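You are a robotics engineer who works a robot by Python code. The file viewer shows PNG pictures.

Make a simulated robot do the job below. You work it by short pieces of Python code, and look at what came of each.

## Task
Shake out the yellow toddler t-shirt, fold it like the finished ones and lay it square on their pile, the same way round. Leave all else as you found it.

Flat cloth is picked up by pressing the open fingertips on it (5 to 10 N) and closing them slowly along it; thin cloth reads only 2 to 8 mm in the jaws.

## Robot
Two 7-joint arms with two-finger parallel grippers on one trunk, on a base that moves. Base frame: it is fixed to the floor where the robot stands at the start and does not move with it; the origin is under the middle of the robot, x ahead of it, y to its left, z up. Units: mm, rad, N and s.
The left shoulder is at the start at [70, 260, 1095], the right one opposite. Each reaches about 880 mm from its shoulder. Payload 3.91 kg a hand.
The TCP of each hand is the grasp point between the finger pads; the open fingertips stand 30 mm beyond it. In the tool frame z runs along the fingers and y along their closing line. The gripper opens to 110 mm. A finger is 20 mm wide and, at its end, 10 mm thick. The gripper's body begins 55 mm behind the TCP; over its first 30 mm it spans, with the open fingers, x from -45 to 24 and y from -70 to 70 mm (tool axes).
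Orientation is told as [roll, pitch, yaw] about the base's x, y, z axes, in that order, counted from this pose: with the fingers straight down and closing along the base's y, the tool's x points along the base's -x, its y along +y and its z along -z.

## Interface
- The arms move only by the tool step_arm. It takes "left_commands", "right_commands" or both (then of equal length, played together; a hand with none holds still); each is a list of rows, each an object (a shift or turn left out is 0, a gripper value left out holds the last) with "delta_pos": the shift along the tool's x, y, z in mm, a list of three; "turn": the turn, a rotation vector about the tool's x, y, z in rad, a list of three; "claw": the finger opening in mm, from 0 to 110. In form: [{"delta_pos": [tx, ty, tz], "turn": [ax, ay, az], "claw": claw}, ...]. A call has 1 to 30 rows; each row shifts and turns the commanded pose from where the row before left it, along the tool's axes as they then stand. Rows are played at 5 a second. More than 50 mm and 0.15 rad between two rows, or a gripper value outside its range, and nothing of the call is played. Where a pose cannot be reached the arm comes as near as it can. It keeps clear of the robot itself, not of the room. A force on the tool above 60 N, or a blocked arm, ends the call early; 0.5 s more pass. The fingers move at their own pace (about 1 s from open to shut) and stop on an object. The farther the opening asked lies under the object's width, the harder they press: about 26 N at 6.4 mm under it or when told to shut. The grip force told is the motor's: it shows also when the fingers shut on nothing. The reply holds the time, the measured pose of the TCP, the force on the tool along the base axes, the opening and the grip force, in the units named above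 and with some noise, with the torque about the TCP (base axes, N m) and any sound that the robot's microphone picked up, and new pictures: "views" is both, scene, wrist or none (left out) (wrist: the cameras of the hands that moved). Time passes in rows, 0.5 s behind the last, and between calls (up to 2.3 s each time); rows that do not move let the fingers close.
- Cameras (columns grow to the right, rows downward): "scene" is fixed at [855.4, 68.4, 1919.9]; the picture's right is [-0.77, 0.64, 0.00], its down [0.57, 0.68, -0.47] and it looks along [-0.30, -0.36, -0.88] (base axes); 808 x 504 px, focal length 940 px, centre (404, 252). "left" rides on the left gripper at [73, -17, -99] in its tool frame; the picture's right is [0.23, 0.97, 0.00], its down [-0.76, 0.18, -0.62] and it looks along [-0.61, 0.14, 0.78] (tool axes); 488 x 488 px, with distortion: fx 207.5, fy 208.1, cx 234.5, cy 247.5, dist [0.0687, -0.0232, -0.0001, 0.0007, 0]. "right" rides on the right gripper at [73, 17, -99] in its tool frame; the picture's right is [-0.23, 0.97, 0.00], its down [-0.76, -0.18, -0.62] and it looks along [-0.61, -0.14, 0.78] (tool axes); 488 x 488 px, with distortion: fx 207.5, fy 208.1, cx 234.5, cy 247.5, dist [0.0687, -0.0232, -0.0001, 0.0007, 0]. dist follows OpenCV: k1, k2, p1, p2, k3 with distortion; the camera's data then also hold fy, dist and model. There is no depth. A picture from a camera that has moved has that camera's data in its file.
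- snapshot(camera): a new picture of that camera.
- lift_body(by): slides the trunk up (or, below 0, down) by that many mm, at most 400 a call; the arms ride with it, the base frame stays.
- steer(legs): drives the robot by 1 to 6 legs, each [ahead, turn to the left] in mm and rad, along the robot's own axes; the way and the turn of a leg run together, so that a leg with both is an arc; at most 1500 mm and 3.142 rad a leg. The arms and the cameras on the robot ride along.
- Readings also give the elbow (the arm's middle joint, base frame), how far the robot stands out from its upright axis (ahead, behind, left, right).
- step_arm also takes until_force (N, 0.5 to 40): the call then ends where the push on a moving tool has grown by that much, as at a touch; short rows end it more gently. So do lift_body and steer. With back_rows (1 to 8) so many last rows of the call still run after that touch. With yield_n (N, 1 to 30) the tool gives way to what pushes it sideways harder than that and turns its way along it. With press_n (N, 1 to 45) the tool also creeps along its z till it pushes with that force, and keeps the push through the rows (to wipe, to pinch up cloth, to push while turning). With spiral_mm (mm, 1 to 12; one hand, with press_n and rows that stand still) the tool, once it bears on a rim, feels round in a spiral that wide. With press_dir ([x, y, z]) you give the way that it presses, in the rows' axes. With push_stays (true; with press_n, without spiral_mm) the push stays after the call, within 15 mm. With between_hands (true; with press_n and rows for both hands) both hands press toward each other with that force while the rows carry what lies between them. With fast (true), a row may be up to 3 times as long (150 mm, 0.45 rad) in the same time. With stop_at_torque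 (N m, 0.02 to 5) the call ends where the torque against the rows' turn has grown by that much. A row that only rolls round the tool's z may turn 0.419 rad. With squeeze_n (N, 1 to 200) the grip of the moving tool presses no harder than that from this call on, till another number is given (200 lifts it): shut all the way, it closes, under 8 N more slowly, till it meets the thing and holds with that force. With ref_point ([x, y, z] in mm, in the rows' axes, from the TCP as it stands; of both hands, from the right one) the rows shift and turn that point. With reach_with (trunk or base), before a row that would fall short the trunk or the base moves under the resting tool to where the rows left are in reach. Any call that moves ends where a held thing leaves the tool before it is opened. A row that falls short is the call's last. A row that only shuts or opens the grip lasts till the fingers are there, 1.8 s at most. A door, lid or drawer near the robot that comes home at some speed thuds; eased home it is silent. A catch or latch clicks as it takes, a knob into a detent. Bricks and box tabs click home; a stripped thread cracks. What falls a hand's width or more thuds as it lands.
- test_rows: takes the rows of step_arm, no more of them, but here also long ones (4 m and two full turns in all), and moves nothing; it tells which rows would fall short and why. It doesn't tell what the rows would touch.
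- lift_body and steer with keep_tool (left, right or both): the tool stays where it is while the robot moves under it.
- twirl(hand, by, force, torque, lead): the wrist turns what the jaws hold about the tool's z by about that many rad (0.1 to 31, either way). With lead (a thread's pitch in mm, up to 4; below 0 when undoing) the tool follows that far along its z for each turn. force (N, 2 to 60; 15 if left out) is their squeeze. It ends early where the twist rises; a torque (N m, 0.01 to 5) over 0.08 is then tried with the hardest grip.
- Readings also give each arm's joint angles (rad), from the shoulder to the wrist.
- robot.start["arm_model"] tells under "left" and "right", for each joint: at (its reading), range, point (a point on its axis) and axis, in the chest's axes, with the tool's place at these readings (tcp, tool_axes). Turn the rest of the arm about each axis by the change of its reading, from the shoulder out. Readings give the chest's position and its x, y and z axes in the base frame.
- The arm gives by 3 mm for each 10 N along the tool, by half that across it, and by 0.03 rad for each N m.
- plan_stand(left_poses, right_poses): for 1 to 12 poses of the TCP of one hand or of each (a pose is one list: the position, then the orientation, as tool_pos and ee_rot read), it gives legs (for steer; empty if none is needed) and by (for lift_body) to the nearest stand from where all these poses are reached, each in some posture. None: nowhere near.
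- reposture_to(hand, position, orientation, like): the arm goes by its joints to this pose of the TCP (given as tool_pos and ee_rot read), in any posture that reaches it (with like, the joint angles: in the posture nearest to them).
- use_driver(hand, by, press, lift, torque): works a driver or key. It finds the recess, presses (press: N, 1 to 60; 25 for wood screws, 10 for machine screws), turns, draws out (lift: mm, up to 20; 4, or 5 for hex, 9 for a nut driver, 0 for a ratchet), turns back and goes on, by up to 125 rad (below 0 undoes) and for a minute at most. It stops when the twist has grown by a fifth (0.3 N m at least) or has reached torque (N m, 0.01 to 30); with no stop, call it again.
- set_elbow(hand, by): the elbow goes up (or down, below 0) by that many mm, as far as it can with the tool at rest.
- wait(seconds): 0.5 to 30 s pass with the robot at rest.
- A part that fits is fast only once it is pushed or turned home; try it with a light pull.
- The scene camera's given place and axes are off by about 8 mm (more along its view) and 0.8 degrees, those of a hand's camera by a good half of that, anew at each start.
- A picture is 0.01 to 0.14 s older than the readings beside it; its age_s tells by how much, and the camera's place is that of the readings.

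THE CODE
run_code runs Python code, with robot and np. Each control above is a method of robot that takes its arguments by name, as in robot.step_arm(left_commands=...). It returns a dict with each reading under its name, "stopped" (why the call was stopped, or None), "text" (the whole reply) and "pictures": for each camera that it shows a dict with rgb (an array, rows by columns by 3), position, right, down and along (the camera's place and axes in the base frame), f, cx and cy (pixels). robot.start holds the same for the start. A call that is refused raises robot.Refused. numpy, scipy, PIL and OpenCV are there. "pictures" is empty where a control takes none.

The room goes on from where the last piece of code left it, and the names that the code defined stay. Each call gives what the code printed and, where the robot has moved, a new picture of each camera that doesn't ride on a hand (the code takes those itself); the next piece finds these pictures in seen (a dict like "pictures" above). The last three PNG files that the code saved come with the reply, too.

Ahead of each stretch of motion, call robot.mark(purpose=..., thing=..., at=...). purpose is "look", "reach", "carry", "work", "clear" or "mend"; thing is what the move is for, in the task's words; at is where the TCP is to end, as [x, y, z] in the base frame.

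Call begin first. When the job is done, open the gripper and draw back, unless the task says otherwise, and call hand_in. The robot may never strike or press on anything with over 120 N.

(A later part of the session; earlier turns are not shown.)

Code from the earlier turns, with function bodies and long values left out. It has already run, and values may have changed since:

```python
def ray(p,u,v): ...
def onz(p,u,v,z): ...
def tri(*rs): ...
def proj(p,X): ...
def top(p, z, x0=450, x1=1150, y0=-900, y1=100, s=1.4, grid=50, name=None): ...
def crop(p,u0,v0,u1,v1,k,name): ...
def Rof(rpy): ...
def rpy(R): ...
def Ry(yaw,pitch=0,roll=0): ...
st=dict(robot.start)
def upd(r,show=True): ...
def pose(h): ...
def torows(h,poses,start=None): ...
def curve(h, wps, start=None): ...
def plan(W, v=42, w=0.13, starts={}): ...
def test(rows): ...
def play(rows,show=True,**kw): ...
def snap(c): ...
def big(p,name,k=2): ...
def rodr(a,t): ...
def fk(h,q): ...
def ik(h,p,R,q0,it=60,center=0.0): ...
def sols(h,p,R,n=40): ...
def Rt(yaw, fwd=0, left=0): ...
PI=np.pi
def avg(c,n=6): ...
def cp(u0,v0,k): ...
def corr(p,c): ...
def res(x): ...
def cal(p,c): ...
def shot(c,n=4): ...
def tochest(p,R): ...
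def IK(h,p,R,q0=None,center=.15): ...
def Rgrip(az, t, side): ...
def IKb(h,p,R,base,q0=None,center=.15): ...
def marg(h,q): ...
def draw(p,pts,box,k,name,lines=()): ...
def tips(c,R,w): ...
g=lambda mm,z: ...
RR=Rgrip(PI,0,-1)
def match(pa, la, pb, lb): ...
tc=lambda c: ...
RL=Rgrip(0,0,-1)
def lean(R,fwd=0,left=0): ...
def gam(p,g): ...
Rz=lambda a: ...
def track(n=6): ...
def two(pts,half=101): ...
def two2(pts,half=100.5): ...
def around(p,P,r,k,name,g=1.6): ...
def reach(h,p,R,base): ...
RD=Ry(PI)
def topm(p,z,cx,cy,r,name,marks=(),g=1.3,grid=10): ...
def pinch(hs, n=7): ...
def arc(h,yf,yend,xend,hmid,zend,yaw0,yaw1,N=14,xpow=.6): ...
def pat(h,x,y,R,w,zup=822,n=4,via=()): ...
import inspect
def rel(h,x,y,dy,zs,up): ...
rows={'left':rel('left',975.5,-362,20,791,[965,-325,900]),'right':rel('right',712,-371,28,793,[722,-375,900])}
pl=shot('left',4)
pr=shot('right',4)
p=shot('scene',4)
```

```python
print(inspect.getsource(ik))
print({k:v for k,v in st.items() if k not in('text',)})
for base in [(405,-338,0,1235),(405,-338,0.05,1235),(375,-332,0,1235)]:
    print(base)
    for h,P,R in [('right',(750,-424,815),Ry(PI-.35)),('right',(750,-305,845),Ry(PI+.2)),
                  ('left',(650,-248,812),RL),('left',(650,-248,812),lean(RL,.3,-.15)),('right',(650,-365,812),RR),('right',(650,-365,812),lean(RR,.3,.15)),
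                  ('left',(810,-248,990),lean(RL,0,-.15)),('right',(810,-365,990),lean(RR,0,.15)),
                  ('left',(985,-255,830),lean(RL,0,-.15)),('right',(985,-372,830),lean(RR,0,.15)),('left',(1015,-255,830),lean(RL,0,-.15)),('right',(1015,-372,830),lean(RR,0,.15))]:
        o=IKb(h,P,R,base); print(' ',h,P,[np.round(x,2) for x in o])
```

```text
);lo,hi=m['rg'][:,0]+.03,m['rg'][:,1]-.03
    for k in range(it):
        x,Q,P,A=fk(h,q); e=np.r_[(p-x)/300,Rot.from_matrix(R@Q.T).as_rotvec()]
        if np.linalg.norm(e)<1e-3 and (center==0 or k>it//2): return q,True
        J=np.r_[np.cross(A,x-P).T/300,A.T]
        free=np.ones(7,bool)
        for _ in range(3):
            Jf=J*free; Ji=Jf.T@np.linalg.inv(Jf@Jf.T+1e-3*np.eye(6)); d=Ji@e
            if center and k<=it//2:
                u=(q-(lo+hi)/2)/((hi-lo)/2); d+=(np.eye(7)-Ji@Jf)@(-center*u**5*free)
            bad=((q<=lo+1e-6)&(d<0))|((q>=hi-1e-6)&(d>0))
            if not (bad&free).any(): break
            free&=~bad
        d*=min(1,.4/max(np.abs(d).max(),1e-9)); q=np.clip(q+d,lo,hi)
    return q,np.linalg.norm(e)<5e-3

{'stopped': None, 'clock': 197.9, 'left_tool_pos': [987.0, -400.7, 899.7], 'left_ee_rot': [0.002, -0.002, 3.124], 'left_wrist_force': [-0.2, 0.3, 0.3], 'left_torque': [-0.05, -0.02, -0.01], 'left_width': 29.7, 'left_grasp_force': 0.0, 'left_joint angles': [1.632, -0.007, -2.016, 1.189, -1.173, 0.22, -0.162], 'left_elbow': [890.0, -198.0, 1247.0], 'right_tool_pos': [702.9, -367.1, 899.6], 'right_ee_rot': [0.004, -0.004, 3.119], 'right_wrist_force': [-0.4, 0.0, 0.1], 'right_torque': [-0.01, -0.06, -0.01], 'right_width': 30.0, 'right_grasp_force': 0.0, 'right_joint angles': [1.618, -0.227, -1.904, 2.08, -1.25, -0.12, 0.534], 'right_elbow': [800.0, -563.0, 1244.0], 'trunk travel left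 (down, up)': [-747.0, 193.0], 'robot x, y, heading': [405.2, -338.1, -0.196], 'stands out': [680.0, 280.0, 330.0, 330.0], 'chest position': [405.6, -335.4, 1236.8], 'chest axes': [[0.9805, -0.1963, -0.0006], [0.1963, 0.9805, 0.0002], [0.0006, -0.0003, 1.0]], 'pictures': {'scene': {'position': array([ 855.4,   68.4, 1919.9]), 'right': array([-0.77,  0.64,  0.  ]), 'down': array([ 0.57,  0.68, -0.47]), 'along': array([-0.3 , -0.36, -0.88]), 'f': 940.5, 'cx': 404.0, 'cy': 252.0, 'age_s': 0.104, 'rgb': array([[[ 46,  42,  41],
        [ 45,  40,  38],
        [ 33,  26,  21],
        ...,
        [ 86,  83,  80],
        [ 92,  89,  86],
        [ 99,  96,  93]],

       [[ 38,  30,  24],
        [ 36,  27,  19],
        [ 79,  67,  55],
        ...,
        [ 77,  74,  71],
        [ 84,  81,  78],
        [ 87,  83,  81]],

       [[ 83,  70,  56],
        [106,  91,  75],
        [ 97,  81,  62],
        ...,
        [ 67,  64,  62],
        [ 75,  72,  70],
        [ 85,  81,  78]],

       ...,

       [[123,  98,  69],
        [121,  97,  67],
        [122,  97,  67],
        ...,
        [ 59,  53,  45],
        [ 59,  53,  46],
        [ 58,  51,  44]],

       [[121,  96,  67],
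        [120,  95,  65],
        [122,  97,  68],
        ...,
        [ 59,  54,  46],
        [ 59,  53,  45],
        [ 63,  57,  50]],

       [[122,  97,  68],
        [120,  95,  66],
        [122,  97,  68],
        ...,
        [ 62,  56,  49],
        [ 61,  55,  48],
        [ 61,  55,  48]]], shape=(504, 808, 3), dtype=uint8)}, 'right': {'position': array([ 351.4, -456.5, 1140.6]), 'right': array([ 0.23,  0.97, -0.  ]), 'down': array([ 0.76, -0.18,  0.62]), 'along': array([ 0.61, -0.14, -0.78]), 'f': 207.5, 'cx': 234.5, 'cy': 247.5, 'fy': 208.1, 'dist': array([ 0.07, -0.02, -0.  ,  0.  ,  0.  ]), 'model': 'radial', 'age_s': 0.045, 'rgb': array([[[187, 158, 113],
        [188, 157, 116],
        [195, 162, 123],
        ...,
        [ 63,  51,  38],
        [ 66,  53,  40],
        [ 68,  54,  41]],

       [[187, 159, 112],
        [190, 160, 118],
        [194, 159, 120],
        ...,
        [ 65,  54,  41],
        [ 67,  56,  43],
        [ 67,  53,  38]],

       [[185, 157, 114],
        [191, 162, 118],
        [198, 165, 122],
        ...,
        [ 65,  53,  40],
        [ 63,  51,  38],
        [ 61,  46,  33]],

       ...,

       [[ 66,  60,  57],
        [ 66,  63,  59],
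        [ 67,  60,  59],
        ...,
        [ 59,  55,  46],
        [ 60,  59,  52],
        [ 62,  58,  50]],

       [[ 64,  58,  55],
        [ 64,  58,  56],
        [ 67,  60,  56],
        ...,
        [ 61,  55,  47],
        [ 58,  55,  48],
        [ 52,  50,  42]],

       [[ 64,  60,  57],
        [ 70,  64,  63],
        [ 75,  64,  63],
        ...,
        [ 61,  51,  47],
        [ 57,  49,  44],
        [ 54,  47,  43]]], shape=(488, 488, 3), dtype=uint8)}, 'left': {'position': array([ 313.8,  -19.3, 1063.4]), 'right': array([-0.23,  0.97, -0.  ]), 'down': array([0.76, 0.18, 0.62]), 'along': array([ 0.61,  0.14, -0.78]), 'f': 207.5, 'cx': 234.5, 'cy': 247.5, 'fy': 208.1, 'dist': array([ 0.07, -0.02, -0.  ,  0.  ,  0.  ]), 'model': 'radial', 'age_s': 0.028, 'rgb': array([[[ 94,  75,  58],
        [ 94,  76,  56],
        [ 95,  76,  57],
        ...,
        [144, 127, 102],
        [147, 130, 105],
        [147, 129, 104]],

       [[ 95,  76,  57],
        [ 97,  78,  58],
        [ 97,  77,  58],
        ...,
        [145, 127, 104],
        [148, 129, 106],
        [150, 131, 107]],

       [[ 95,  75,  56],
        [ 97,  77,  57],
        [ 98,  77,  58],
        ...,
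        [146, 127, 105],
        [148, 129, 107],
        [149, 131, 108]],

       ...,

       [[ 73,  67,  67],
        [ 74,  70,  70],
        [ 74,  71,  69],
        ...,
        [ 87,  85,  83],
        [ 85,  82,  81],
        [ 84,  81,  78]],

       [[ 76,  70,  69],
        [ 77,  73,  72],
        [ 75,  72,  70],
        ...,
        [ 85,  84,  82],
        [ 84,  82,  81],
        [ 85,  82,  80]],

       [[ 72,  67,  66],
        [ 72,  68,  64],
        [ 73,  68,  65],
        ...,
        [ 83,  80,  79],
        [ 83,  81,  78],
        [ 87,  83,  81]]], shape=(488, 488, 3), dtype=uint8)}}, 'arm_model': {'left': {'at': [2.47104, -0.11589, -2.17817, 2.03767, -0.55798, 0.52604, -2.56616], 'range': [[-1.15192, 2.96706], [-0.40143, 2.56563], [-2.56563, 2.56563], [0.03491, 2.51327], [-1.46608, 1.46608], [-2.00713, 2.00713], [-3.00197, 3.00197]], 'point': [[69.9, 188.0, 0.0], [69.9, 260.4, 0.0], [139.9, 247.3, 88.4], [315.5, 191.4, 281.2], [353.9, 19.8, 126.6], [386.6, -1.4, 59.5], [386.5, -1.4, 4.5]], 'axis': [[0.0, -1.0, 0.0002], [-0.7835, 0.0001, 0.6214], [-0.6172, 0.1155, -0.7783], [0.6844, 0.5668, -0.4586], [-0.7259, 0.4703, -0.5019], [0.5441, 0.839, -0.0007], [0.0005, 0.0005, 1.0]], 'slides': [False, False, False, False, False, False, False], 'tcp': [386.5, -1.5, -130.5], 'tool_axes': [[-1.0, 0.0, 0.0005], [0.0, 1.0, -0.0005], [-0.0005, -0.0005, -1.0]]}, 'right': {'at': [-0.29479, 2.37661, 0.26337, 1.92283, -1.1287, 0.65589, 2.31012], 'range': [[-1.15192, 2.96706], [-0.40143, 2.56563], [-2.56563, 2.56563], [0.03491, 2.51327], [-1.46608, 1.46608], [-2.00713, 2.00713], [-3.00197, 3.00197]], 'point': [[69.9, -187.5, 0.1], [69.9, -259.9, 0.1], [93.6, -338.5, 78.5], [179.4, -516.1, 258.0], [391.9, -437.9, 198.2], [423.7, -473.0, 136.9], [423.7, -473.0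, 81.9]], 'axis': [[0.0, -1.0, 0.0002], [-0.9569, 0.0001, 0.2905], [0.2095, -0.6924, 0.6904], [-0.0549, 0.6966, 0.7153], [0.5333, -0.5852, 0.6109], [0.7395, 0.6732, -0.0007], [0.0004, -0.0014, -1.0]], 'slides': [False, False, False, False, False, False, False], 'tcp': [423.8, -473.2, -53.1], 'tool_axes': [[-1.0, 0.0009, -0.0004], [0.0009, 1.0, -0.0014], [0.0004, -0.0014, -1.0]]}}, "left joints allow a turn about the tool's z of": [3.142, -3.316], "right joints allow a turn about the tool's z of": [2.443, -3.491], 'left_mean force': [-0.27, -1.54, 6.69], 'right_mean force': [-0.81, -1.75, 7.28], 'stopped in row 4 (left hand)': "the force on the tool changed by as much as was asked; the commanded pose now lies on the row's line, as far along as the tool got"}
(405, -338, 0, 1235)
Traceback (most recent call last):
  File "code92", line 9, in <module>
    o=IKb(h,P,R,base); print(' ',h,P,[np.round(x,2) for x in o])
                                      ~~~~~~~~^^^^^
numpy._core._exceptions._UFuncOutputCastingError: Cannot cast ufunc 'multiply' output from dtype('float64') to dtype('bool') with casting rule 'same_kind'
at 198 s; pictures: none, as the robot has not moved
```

```python
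def chk(base,items):
    print(base)
    for h,P,R in items:
        q,ok=IKb(h,P,R,base); print(' ',h,np.round(P),ok,np.round(q,2))
for base in [(405,-338,0,1235),(405,-338,0.05,1235)]:
    chk(base,[('right',(750,-424,815),Ry(PI-.35)),('right',(750,-305,845),Ry(PI+.2)),
                  ('left',(650,-248,812),RL),('left',(650,-248,812),lean(RL,.3,-.15)),('right',(650,-365,812),RR),('right',(650,-365,812),lean(RR,.3,.15)),
                  ('left',(810,-248,990),lean(RL,0,-.15)),('right',(810,-365,990),lean(RR,0,.15)),
                  ('left',(985,-255,830),lean(RL,0,-.15)),('right',(985,-372,830),lean(RR,0,.15)),('left',(1015,-255,830),lean(RL,0,-.15)),('right',(1015,-372,830),lean(RR,0,.15))])
```

```text
(405, -338, 0, 1235)
  right [ 750 -424  815] True [ 1.44  0.12 -2.06  2.07 -1.18 -0.35  0.69]
  right [ 750 -305  845] True [ 1.52 -0.19 -2.    1.86 -1.18 -0.16  0.25]
  left [ 650 -248  812] True [ 1.4  -0.07 -2.19  2.32 -1.23 -0.53  2.35]
  left [ 650 -248  812] False [ 1.37 -0.37 -2.49  2.44 -1.44 -0.98  2.97]
  right [ 650 -365  812] True [ 1.39 -0.2  -2.11  2.18 -1.25 -0.43  2.36]
  right [ 650 -365  812] False [ 1.36 -0.37 -2.29  2.3  -1.44 -0.83  2.79]
  left [ 810 -248  990] True [ 1.85  0.32 -1.88  2.2  -1.09  0.04  1.86]
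  right [ 810 -365  990] True [ 1.85  0.15 -1.86  2.09 -1.08  0.06  1.93]
  left [ 985 -255  830] True [ 1.41  0.18 -1.82  1.2  -1.12  0.03  1.04]
  right [ 985 -372  830] True [ 1.41  0.05 -1.83  1.1  -1.13  0.05  1.06]
  left [1015 -255  830] True [ 1.41  0.11 -1.82  1.   -1.14  0.1   0.91]
  right [1015 -372  830] True [ 1.4  -0.02 -1.84  0.87 -1.14  0.13  0.93]
(405, -338, 0.05, 1235)
  right [ 750 -424  815] True [ 1.44  0.16 -2.07  2.12 -1.18 -0.38  0.74]
  right [ 750 -305  845] True [ 1.52 -0.14 -2.01  1.9  -1.18 -0.18  0.3 ]
  left [ 650 -248  812] True [ 1.4  -0.09 -2.17  2.29 -1.23 -0.51  2.29]
  left [ 650 -248  812] False [ 1.38 -0.37 -2.45  2.42 -1.44 -0.96  2.89]
  right [ 650 -365  812] True [ 1.39 -0.18 -2.13  2.21 -1.24 -0.45  2.42]
  right [ 650 -365  812] False [ 1.36 -0.37 -2.32  2.32 -1.44 -0.84  2.86]
  left [ 810 -248  990] True [ 1.85  0.27 -1.88  2.15 -1.09  0.06  1.82]
  right [ 810 -365  990] True [ 1.85  0.2  -1.87  2.14 -1.08  0.04  1.97]
  left [ 985 -255  830] True [ 1.41  0.09 -1.83  1.11 -1.13  0.06  0.99]
  right [ 985 -372  830] True [ 1.41  0.14 -1.83  1.19 -1.12  0.02  1.12]
  left [1015 -255  830] True [ 1.4   0.02 -1.83  0.88 -1.15  0.13  0.85]
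  right [1015 -372  830] True [ 1.41  0.08 -1.83  0.99 -1.13  0.09  0.99]
at 198 s; pictures: none, as the robot has not moved
```

```python
pr_prev=pr
robot.mark(purpose='reach',thing='yellow toddler t-shirt: right sleeve',at=[750,-424,825])
r=upd(robot.steer(legs=[[0,0.22]],keep_tool='right'))
print(st['robot x, y, heading'],st['left_elbow'],st['right_elbow'])
pl=shot('left',4); pr=shot('right',4); p=shot('scene',4)
big(pl,'l.png'); topm(p,790,740,-320,160,'c.png',grid=20)
crop(gam(pr,1.2),85,100,215,230,7,'r.png')
```

```text
t 200.7 stopped: None
  left [986.4, -270.8, 899.9] [0.002, 0.0, -2.932] F [-0.3, -0.2, 0.5] w 29.7 g 0.0
  right [702.3, -366.0, 899.5] [-0.002, 0.0, 3.126] F [-0.4, 0.1, -0.4] w 30.0 g 0.0
[405.2, -334.9, 0.018] [847.0, -96.0, 1250.0] [855.0, -525.0, 1246.0]
at 201 s; pictures: scene, l.png, c.png, r.png
```

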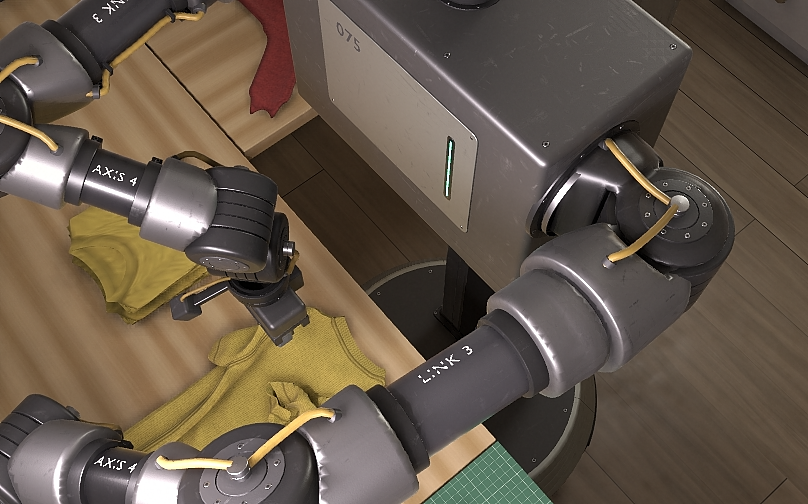

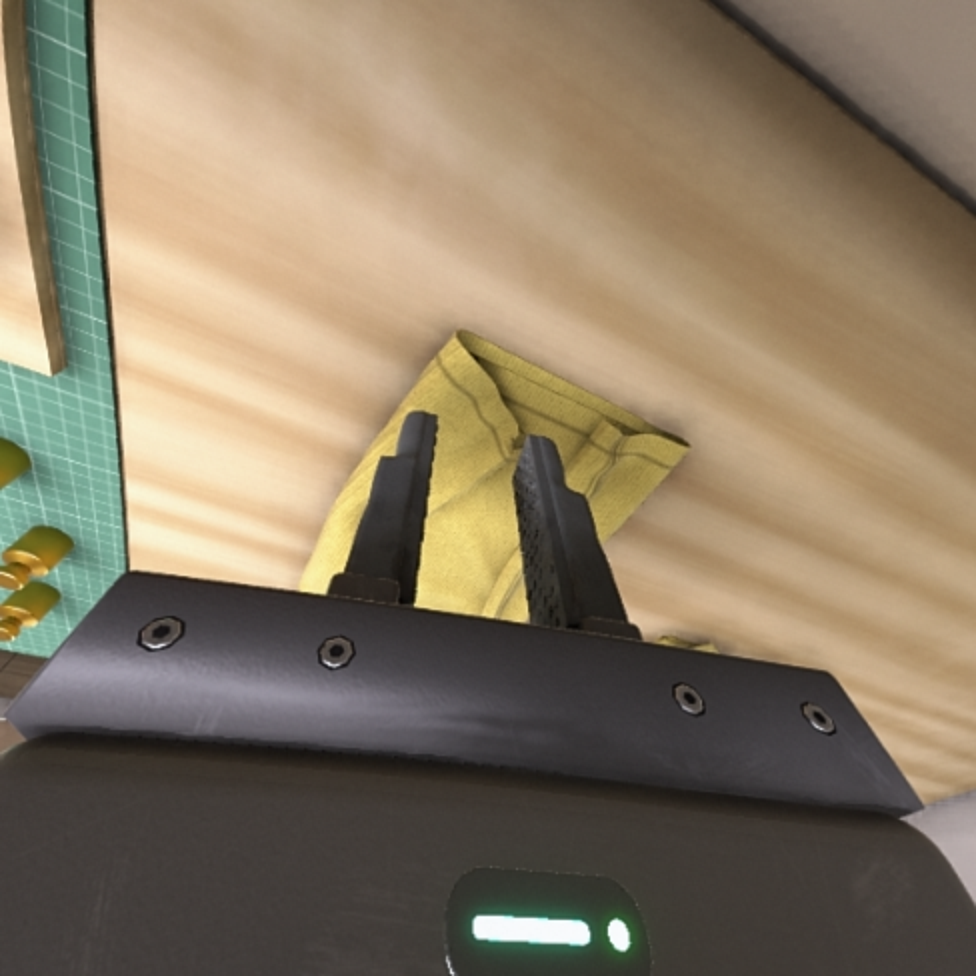

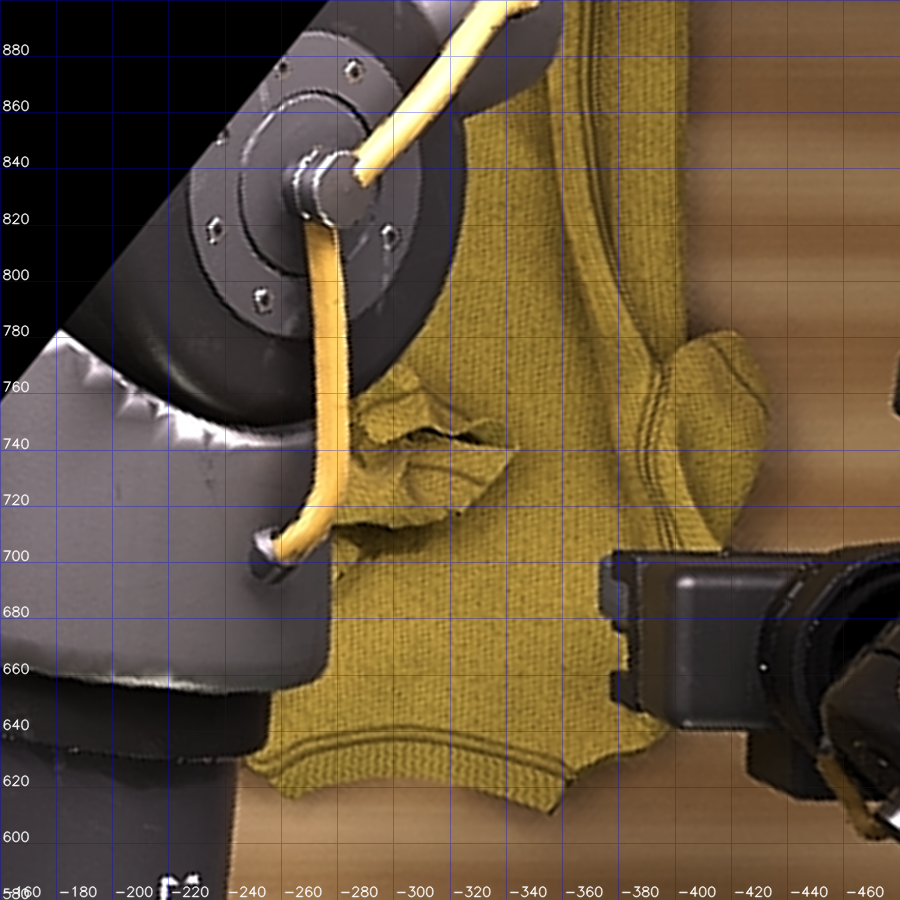

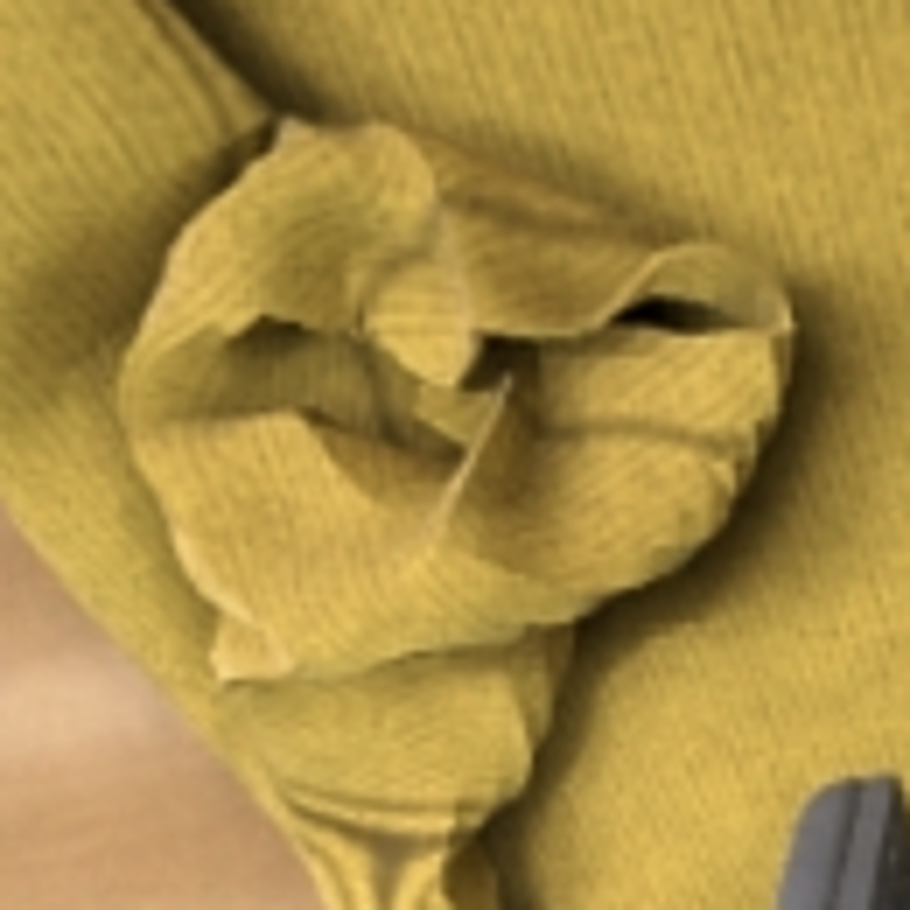

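```python
Rs_=Ry(PI-.35)
rows=plan({'right':[([742,-414,865],Rs_,32),([749,-424,834],Rs_,32)]},v=24)
play(rows)
pr=shot('right',4); big(pr,'r.png')
c,R=pose('right'); topm(pr,793,740,-390,80,'b.png',tips(c+30*R[:,2],R,32))
```

```text
t 202.3 stopped: None
  left [986.4, -270.8, 900.0] [0.002, 0.0, -2.932] F [-0.3, 0.0, 0.5] w 29.7 g 0.0
  right [748.7, -425.0, 833.7] [0.002, -0.003, 2.796] F [-0.1, 0.2, 0.2] w 32.9 g 0.0
  > right joints allow a turn about the tool's z of: [2.269, -3.84]
at 202 s; pictures: scene, r.png, b.png
```

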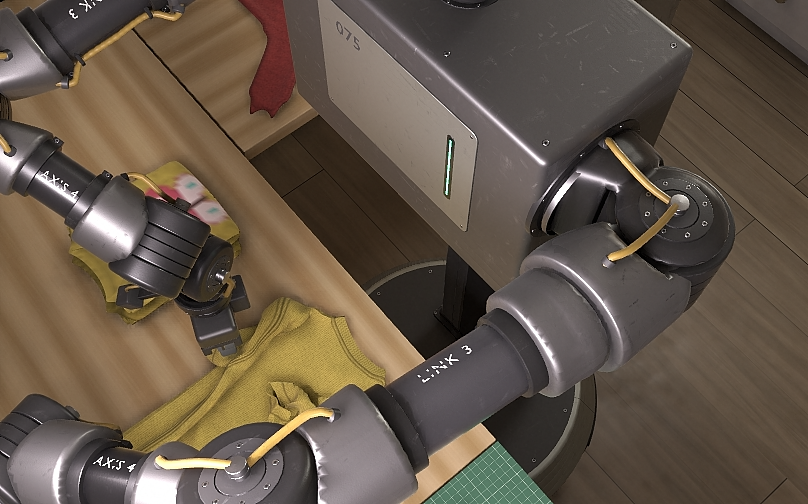

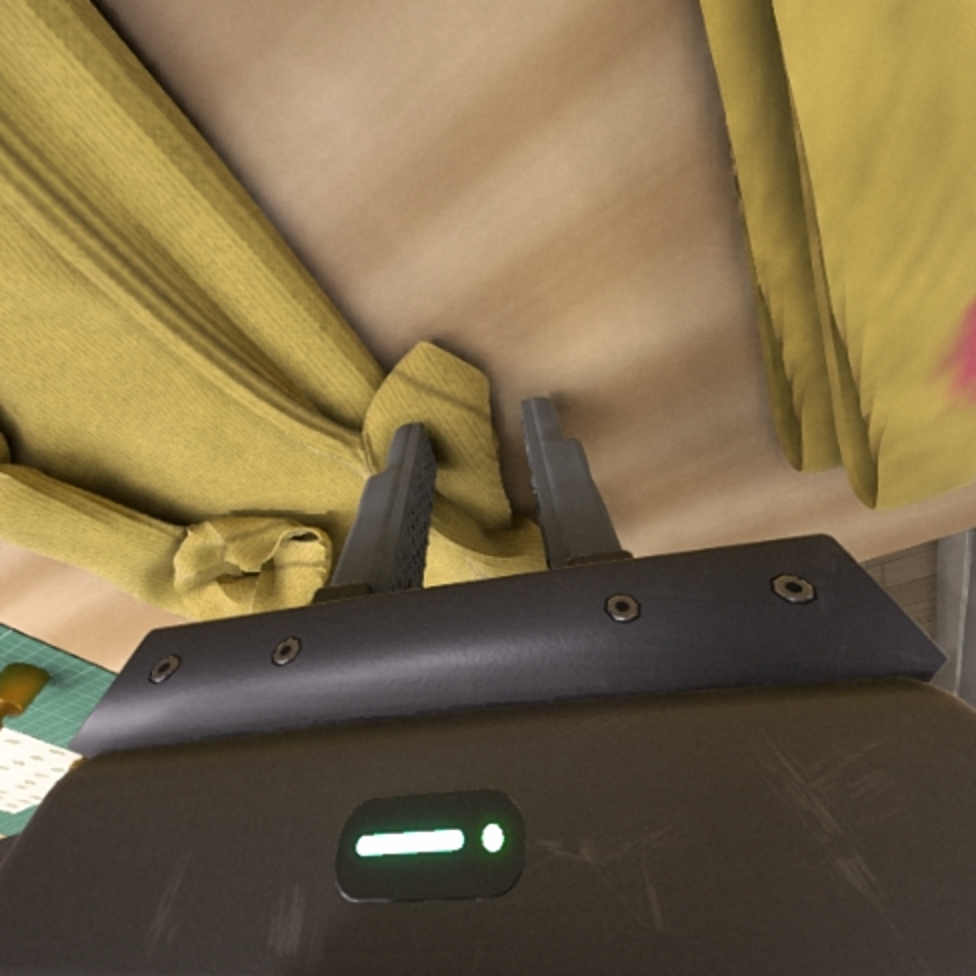

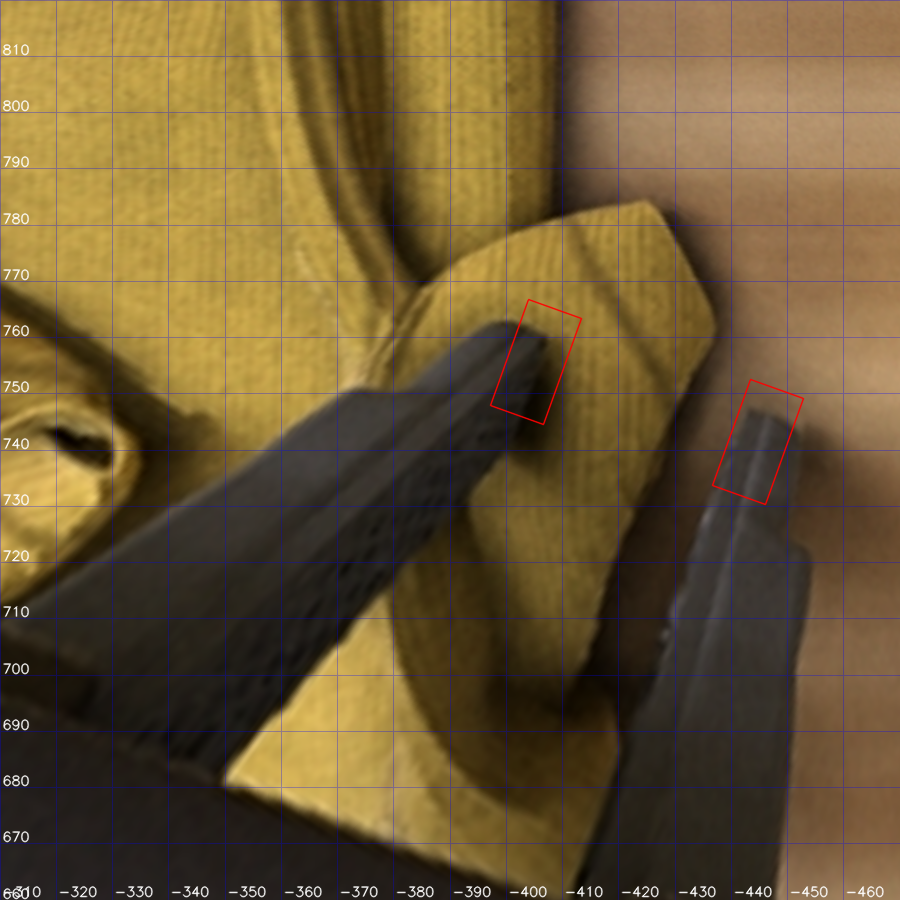

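```python
robot.mark(purpose='work',thing='yellow toddler t-shirt: fold the right sleeve in',at=[748,-335,835])
r=pinch({'right':(32,-7)},n=5)
if st['right_width']>1.2 and not r['stopped']:
    c,R=pose('right')
    rows=plan({'right':[([c[0],c[1]+6,c[2]+18],Ry(PI-.3),0),([749,-392,853],Ry(PI-.15),0),([748,-366,860],Ry(PI),0)]},v=12)
    play(rows)
pr=shot('right',4); big(pr,'r.png'); p=shot('scene',4); topm(p,790,730,-350,130,'c.png',grid=20)
```

```text
t 205.4 stopped: None
  left [986.1, -271.1, 900.0] [0.002, 0.0, -2.932] F [-0.1, -0.1, 0.2] w 29.7 g 0.1
  right [751.3, -417.9, 815.4] [0.002, -0.004, 2.791] F [-1.0, -1.0, 4.8] w 3.8 g 4.1
  > right joints allow a turn about the tool's z of: [2.269, -3.84]
t 207.5 stopped: None
  left [986.5, -271.3, 899.9] [0.002, 0.0, -2.932] F [-0.1, -0.2, 0.4] w 29.7 g 0.0
  right [747.8, -365.9, 858.5] [0.0, 0.004, 3.14] F [-0.5, -0.1, 0.2] w 3.8 g 4.8
  > right joints allow a turn about the tool's z of: [2.443, -3.491]
at 207 s; pictures: scene, r.png, c.png
```

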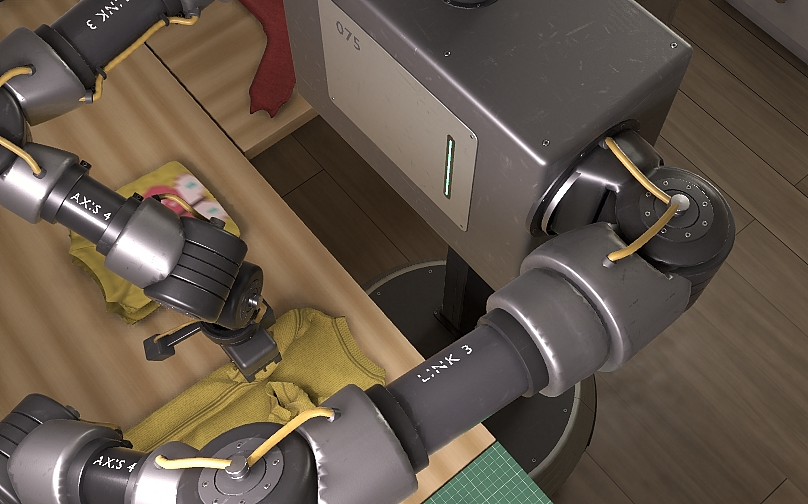

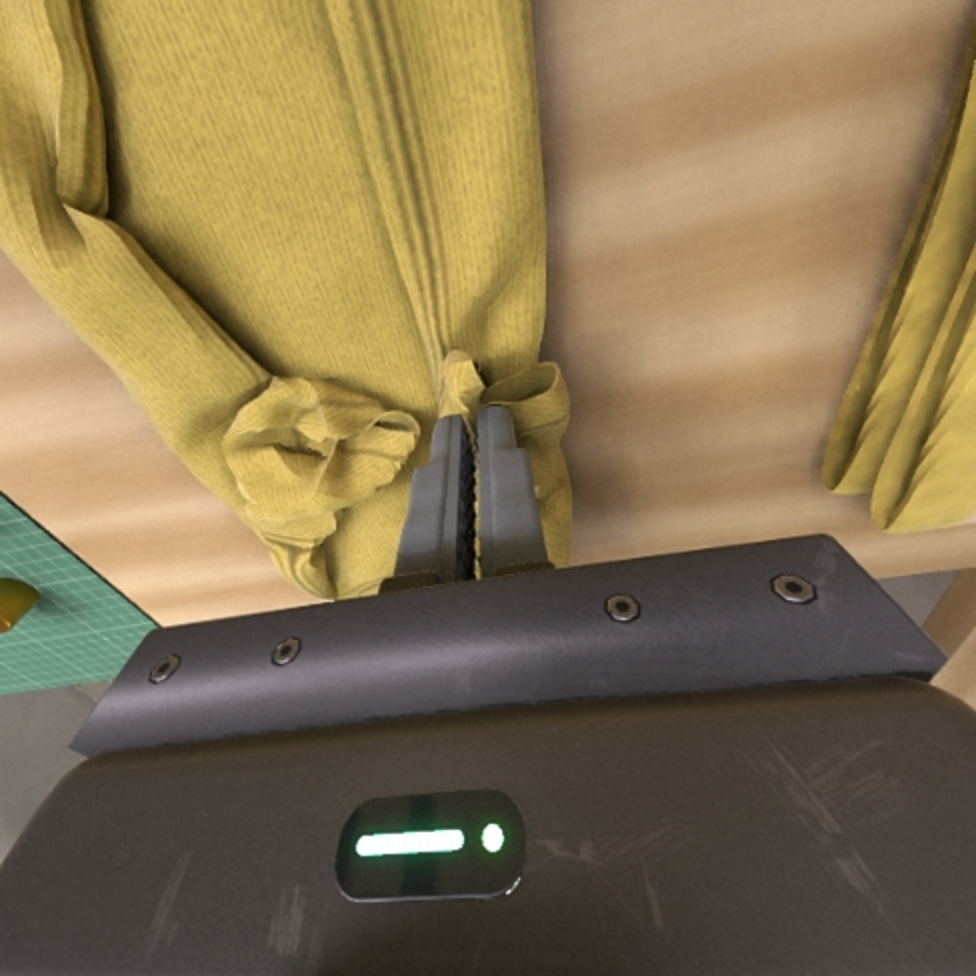

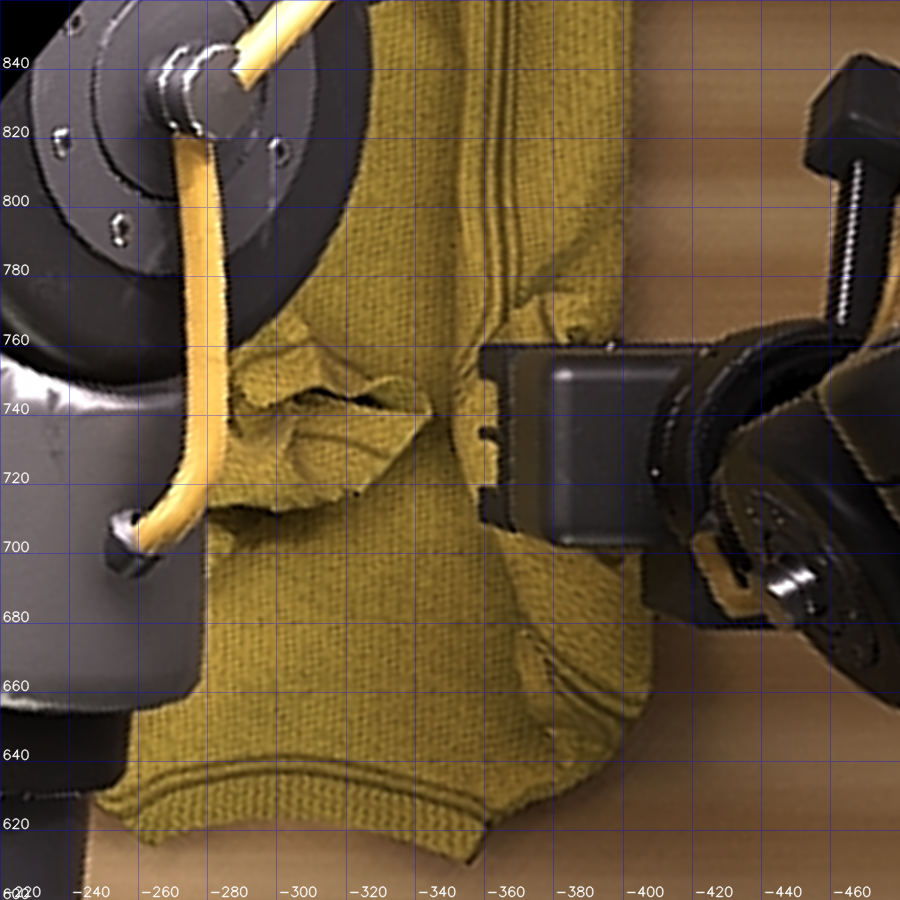

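```python
rows=plan({'right':[([746,-346,854],Ry(PI+.05),0),([744,-330,840],Ry(PI+.08),0)]},v=10)
play(rows)
pr=shot('right',4); big(pr,'r.png'); p=shot('scene',4); topm(p,790,730,-350,130,'c.png',grid=20); topm(pr,790,740,-330,130,'b.png',grid=20)
```

```text
t 208.8 stopped: None
  left [986.5, -270.8, 899.9] [0.002, 0.0, -2.932] F [-0.3, 0.0, 0.3] w 29.7 g 0.0
  right [743.6, -329.6, 840.2] [0.003, 0.0, -3.058] F [-0.4, -0.3, -0.1] w 3.8 g 4.2
  > right joints allow a turn about the tool's z of: [2.618, -3.491]
at 209 s; pictures: scene, r.png, c.png, b.png
```

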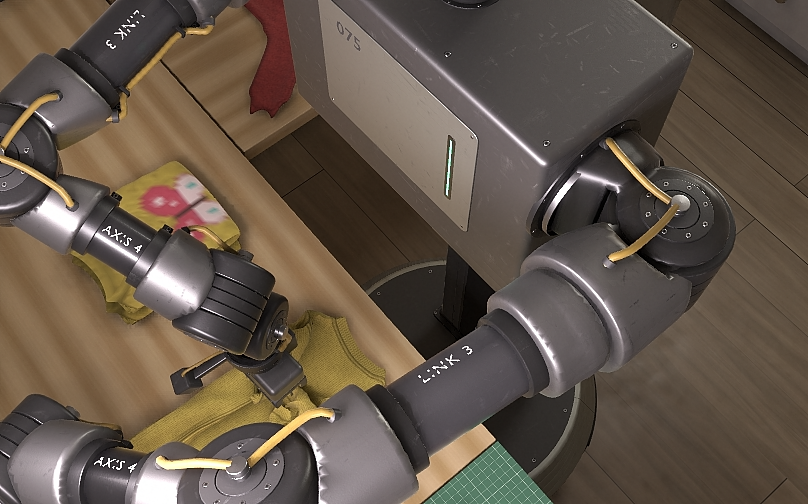

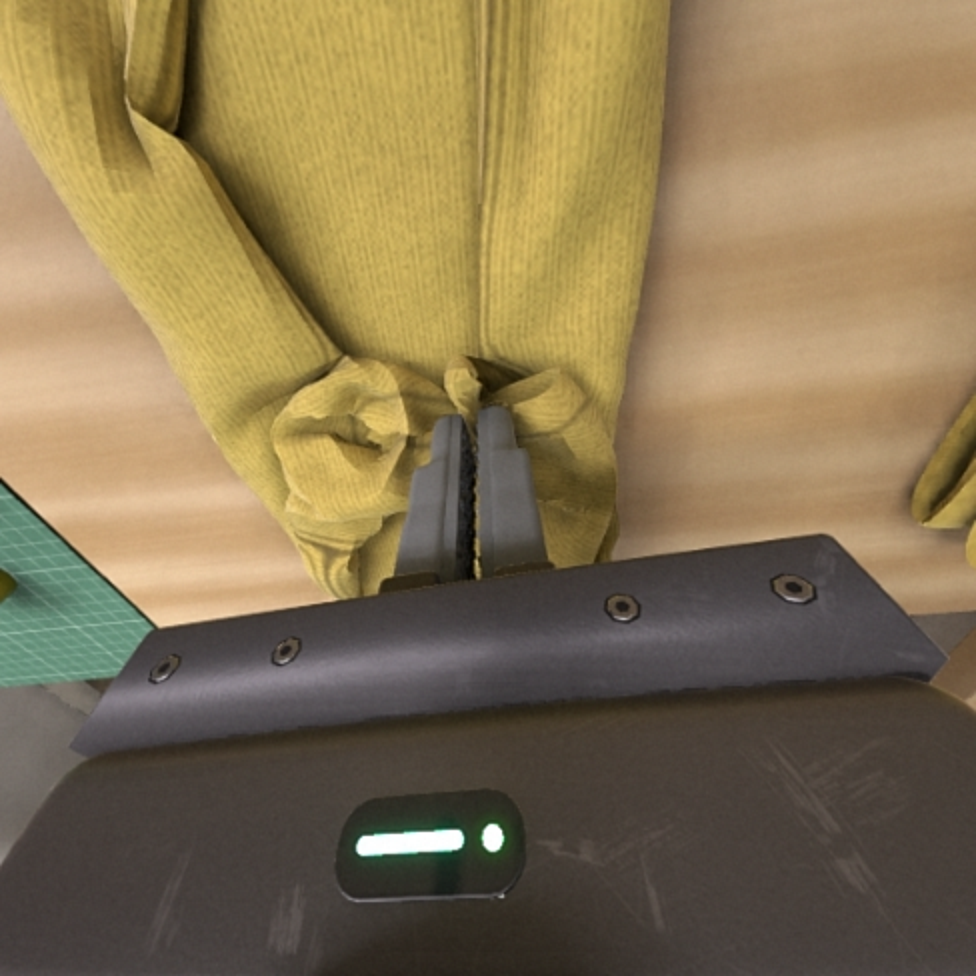

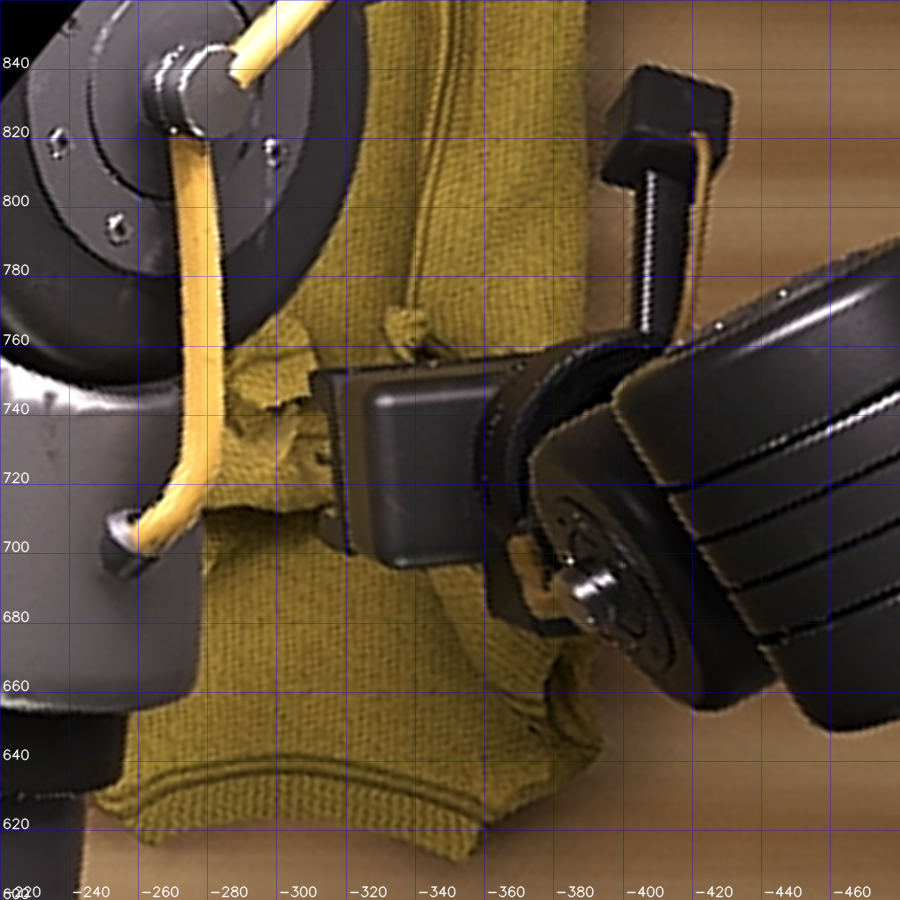

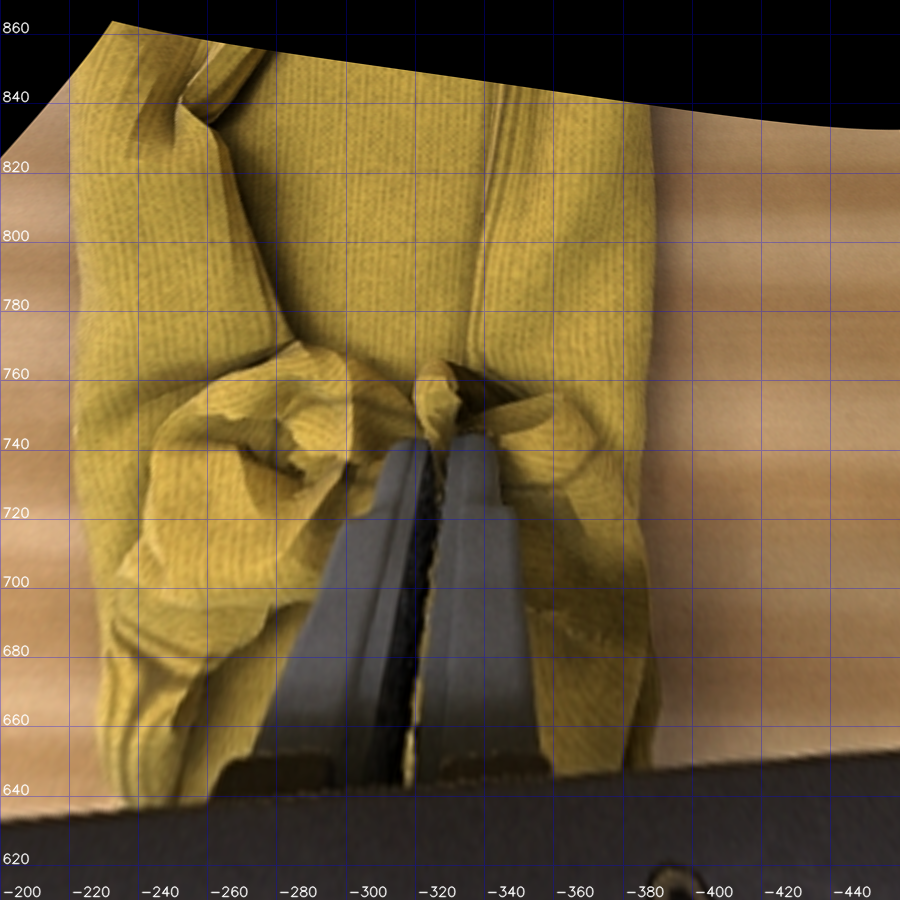

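```python
r=upd(robot.step_arm(right_commands=[{'delta_pos':[0,0,4]}]*5,until_force=5))
robot.mark(purpose='clear',thing='yellow toddler t-shirt: let go of the right sleeve',at=[742,-312,870])
c,Rc=pose('right'); zt=max(c[2]+5,828)
Lq=[(c+[0,0,1],Rc,18),(c+[0,0,3],Rc,18),([c[0],c[1]+2,zt],Rc,18),([c[0],c[1]+8,zt],Rc,18),([c[0],c[1]+16,zt+1],Rc,18),([c[0],c[1]+21,zt+7],Rc,18),([c[0]-2,c[1]+22,zt+22],Rc,18),([c[0]-6,c[1]+18,zt+42],Rc,18)]
play({'right':torows('right',Lq)})
SL=lean(RL,0,-.12); SR=lean(RR,0,.12)
def tcp(x,y,z,R): return np.array([x,y,z],float)-30*R[:,2]
W={'left':[([860,-245,905],Ry(PI+.7),46),([715,-232,890],lean(Ry(PI+1.35),0,-.1),46),(tcp(640,-243,830,SL),SL,46)],
   'right':[([715,-350,895],Ry(PI-.6),46),([672,-378,885],lean(Ry(PI-1.3),0,.1),46),(tcp(642,-374,830,SR),SR,46)]}
rows=plan(W); t=test(rows)['text']; print(t[:300])
if 'every row' in t:
    robot.mark(purpose='reach',thing='yellow toddler t-shirt: both shoulders',at=[642,-374,815])
    play(rows)
pl=shot('left',4); pr=shot('right',4); big(pl,'l.png'); big(pr,'r.png')
```

```text
t 210.4 stopped: None
  left [986.4, -270.9, 899.9] [0.002, 0.0, -2.932] F [-0.1, -0.2, 0.3] w 29.7 g 0.1
  right [744.3, -329.6, 821.2] [0.002, 0.002, -3.058] F [0.2, 0.0, 1.4] w 3.8 g 3.5
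  > right joints allow a turn about the tool's z of: [2.618, -3.491]
t 212.3 stopped: None
  left [986.2, -271.1, 900.0] [0.002, 0.0, -2.932] F [-0.3, -0.1, 0.4] w 29.7 g 0.1
  right [738.2, -311.9, 869.5] [0.002, 0.003, -3.058] F [-0.7, 0.2, -0.1] w 17.8 g 0.1
  > right joints allow a turn about the tool's z of: [2.443, -3.491]
13 rows; every row is in reach
every row is in reach
t 215.5 stopped: None
  left [640.5, -237.9, 860.3] [0.0, -0.122, -1.571] F [0.1, 0.3, 0.1] w 45.6 g 0.1
  right [641.6, -377.1, 860.0] [0.0, -0.122, 1.567] F [-0.1, -0.1, -0.1] w 45.9 g 0.0
  > left joints allow a turn about the tool's z of: [5.411, -0.524]
  > right joints allow a turn about the tool's z of: [0.524, -5.411]
at 216 s; pictures: scene, l.png, r.png
```

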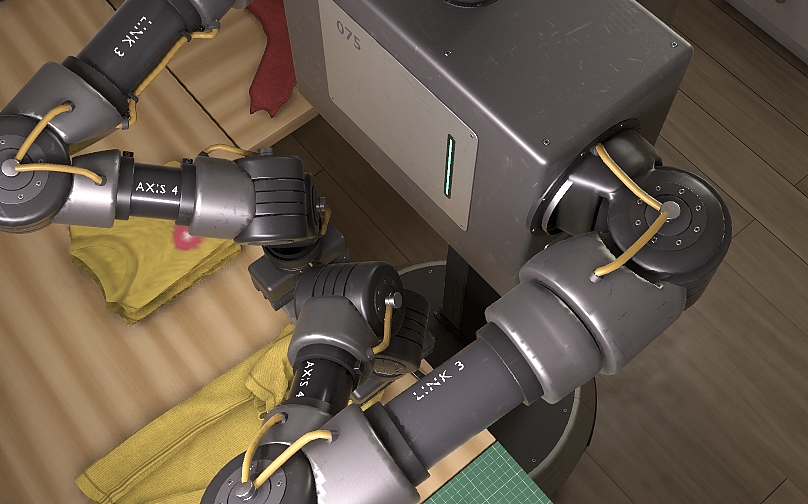

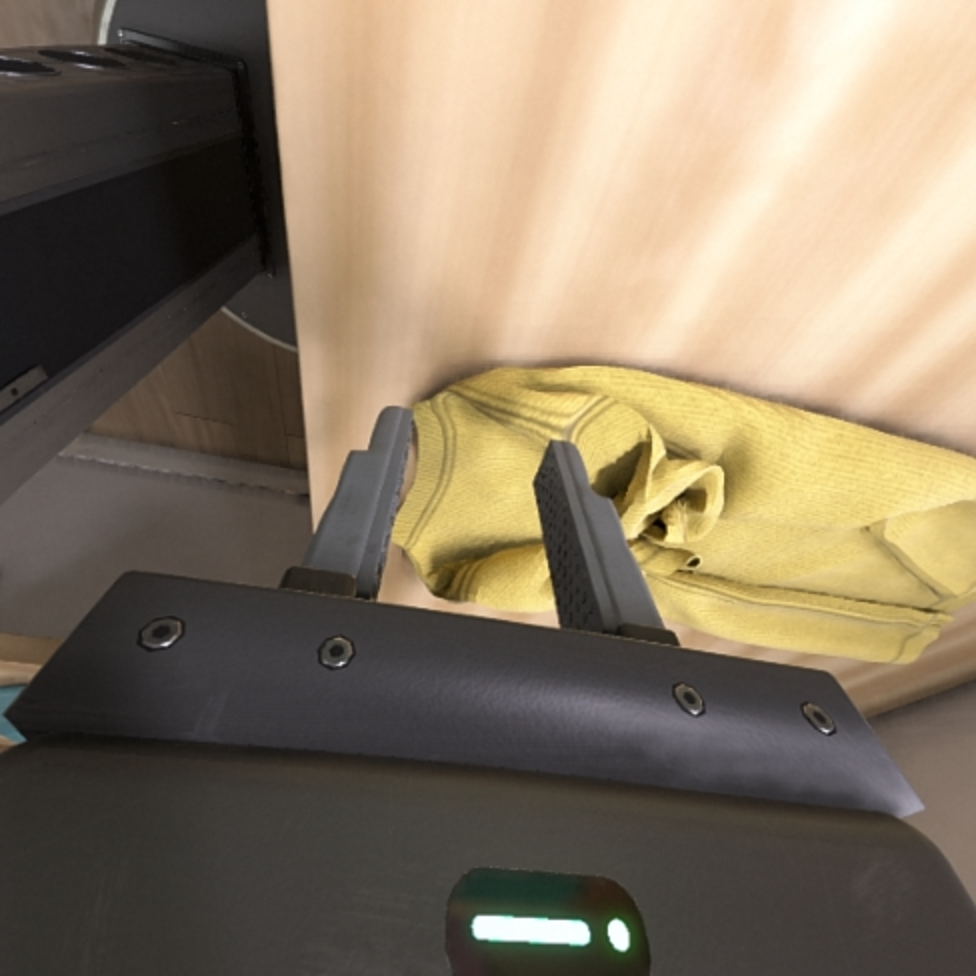

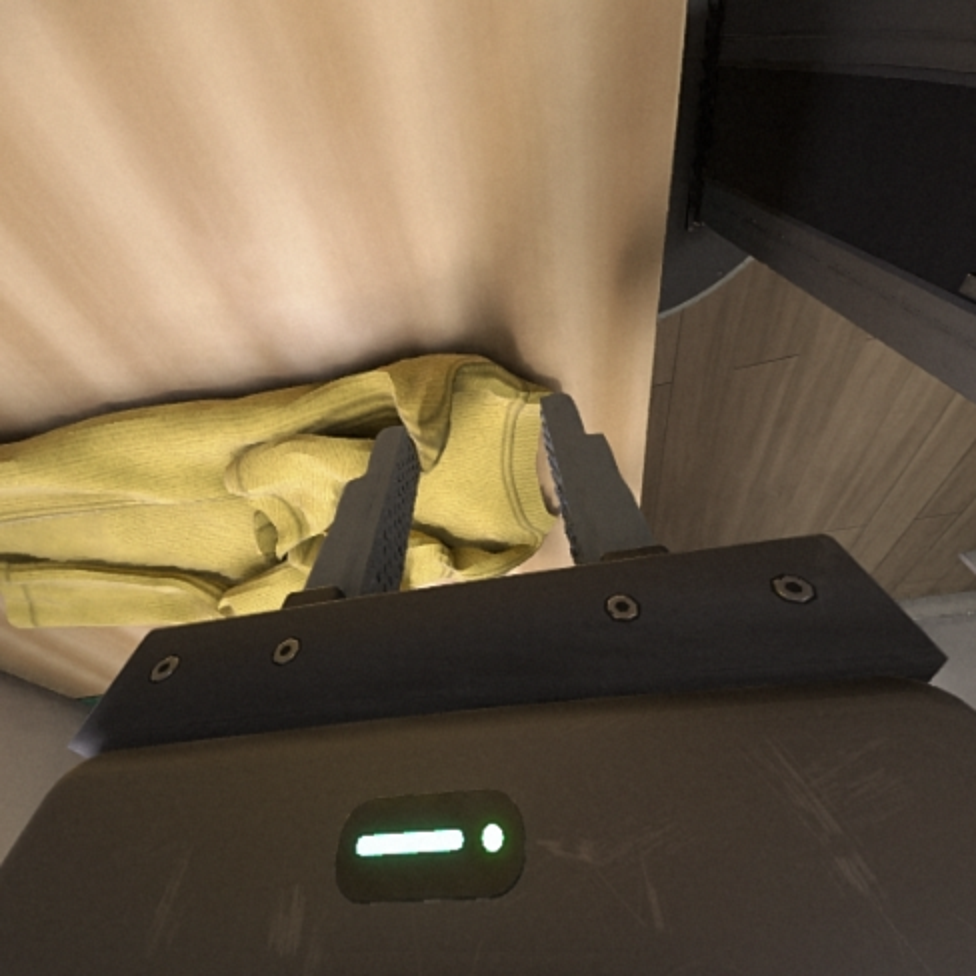

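```python
p=shot('scene',4)
topm(pl,788,680,-290,100,'a.png',tips(np.array([640,-243,0]),SL,46),grid=20)
topm(pr,788,680,-330,100,'b.png',tips(np.array([642,-374,0]),SR,46),grid=20)
topm(p,788,860,-320,160,'c.png',grid=20)
```

```text
at 216 s; pictures: a.png, b.png, c.png
```

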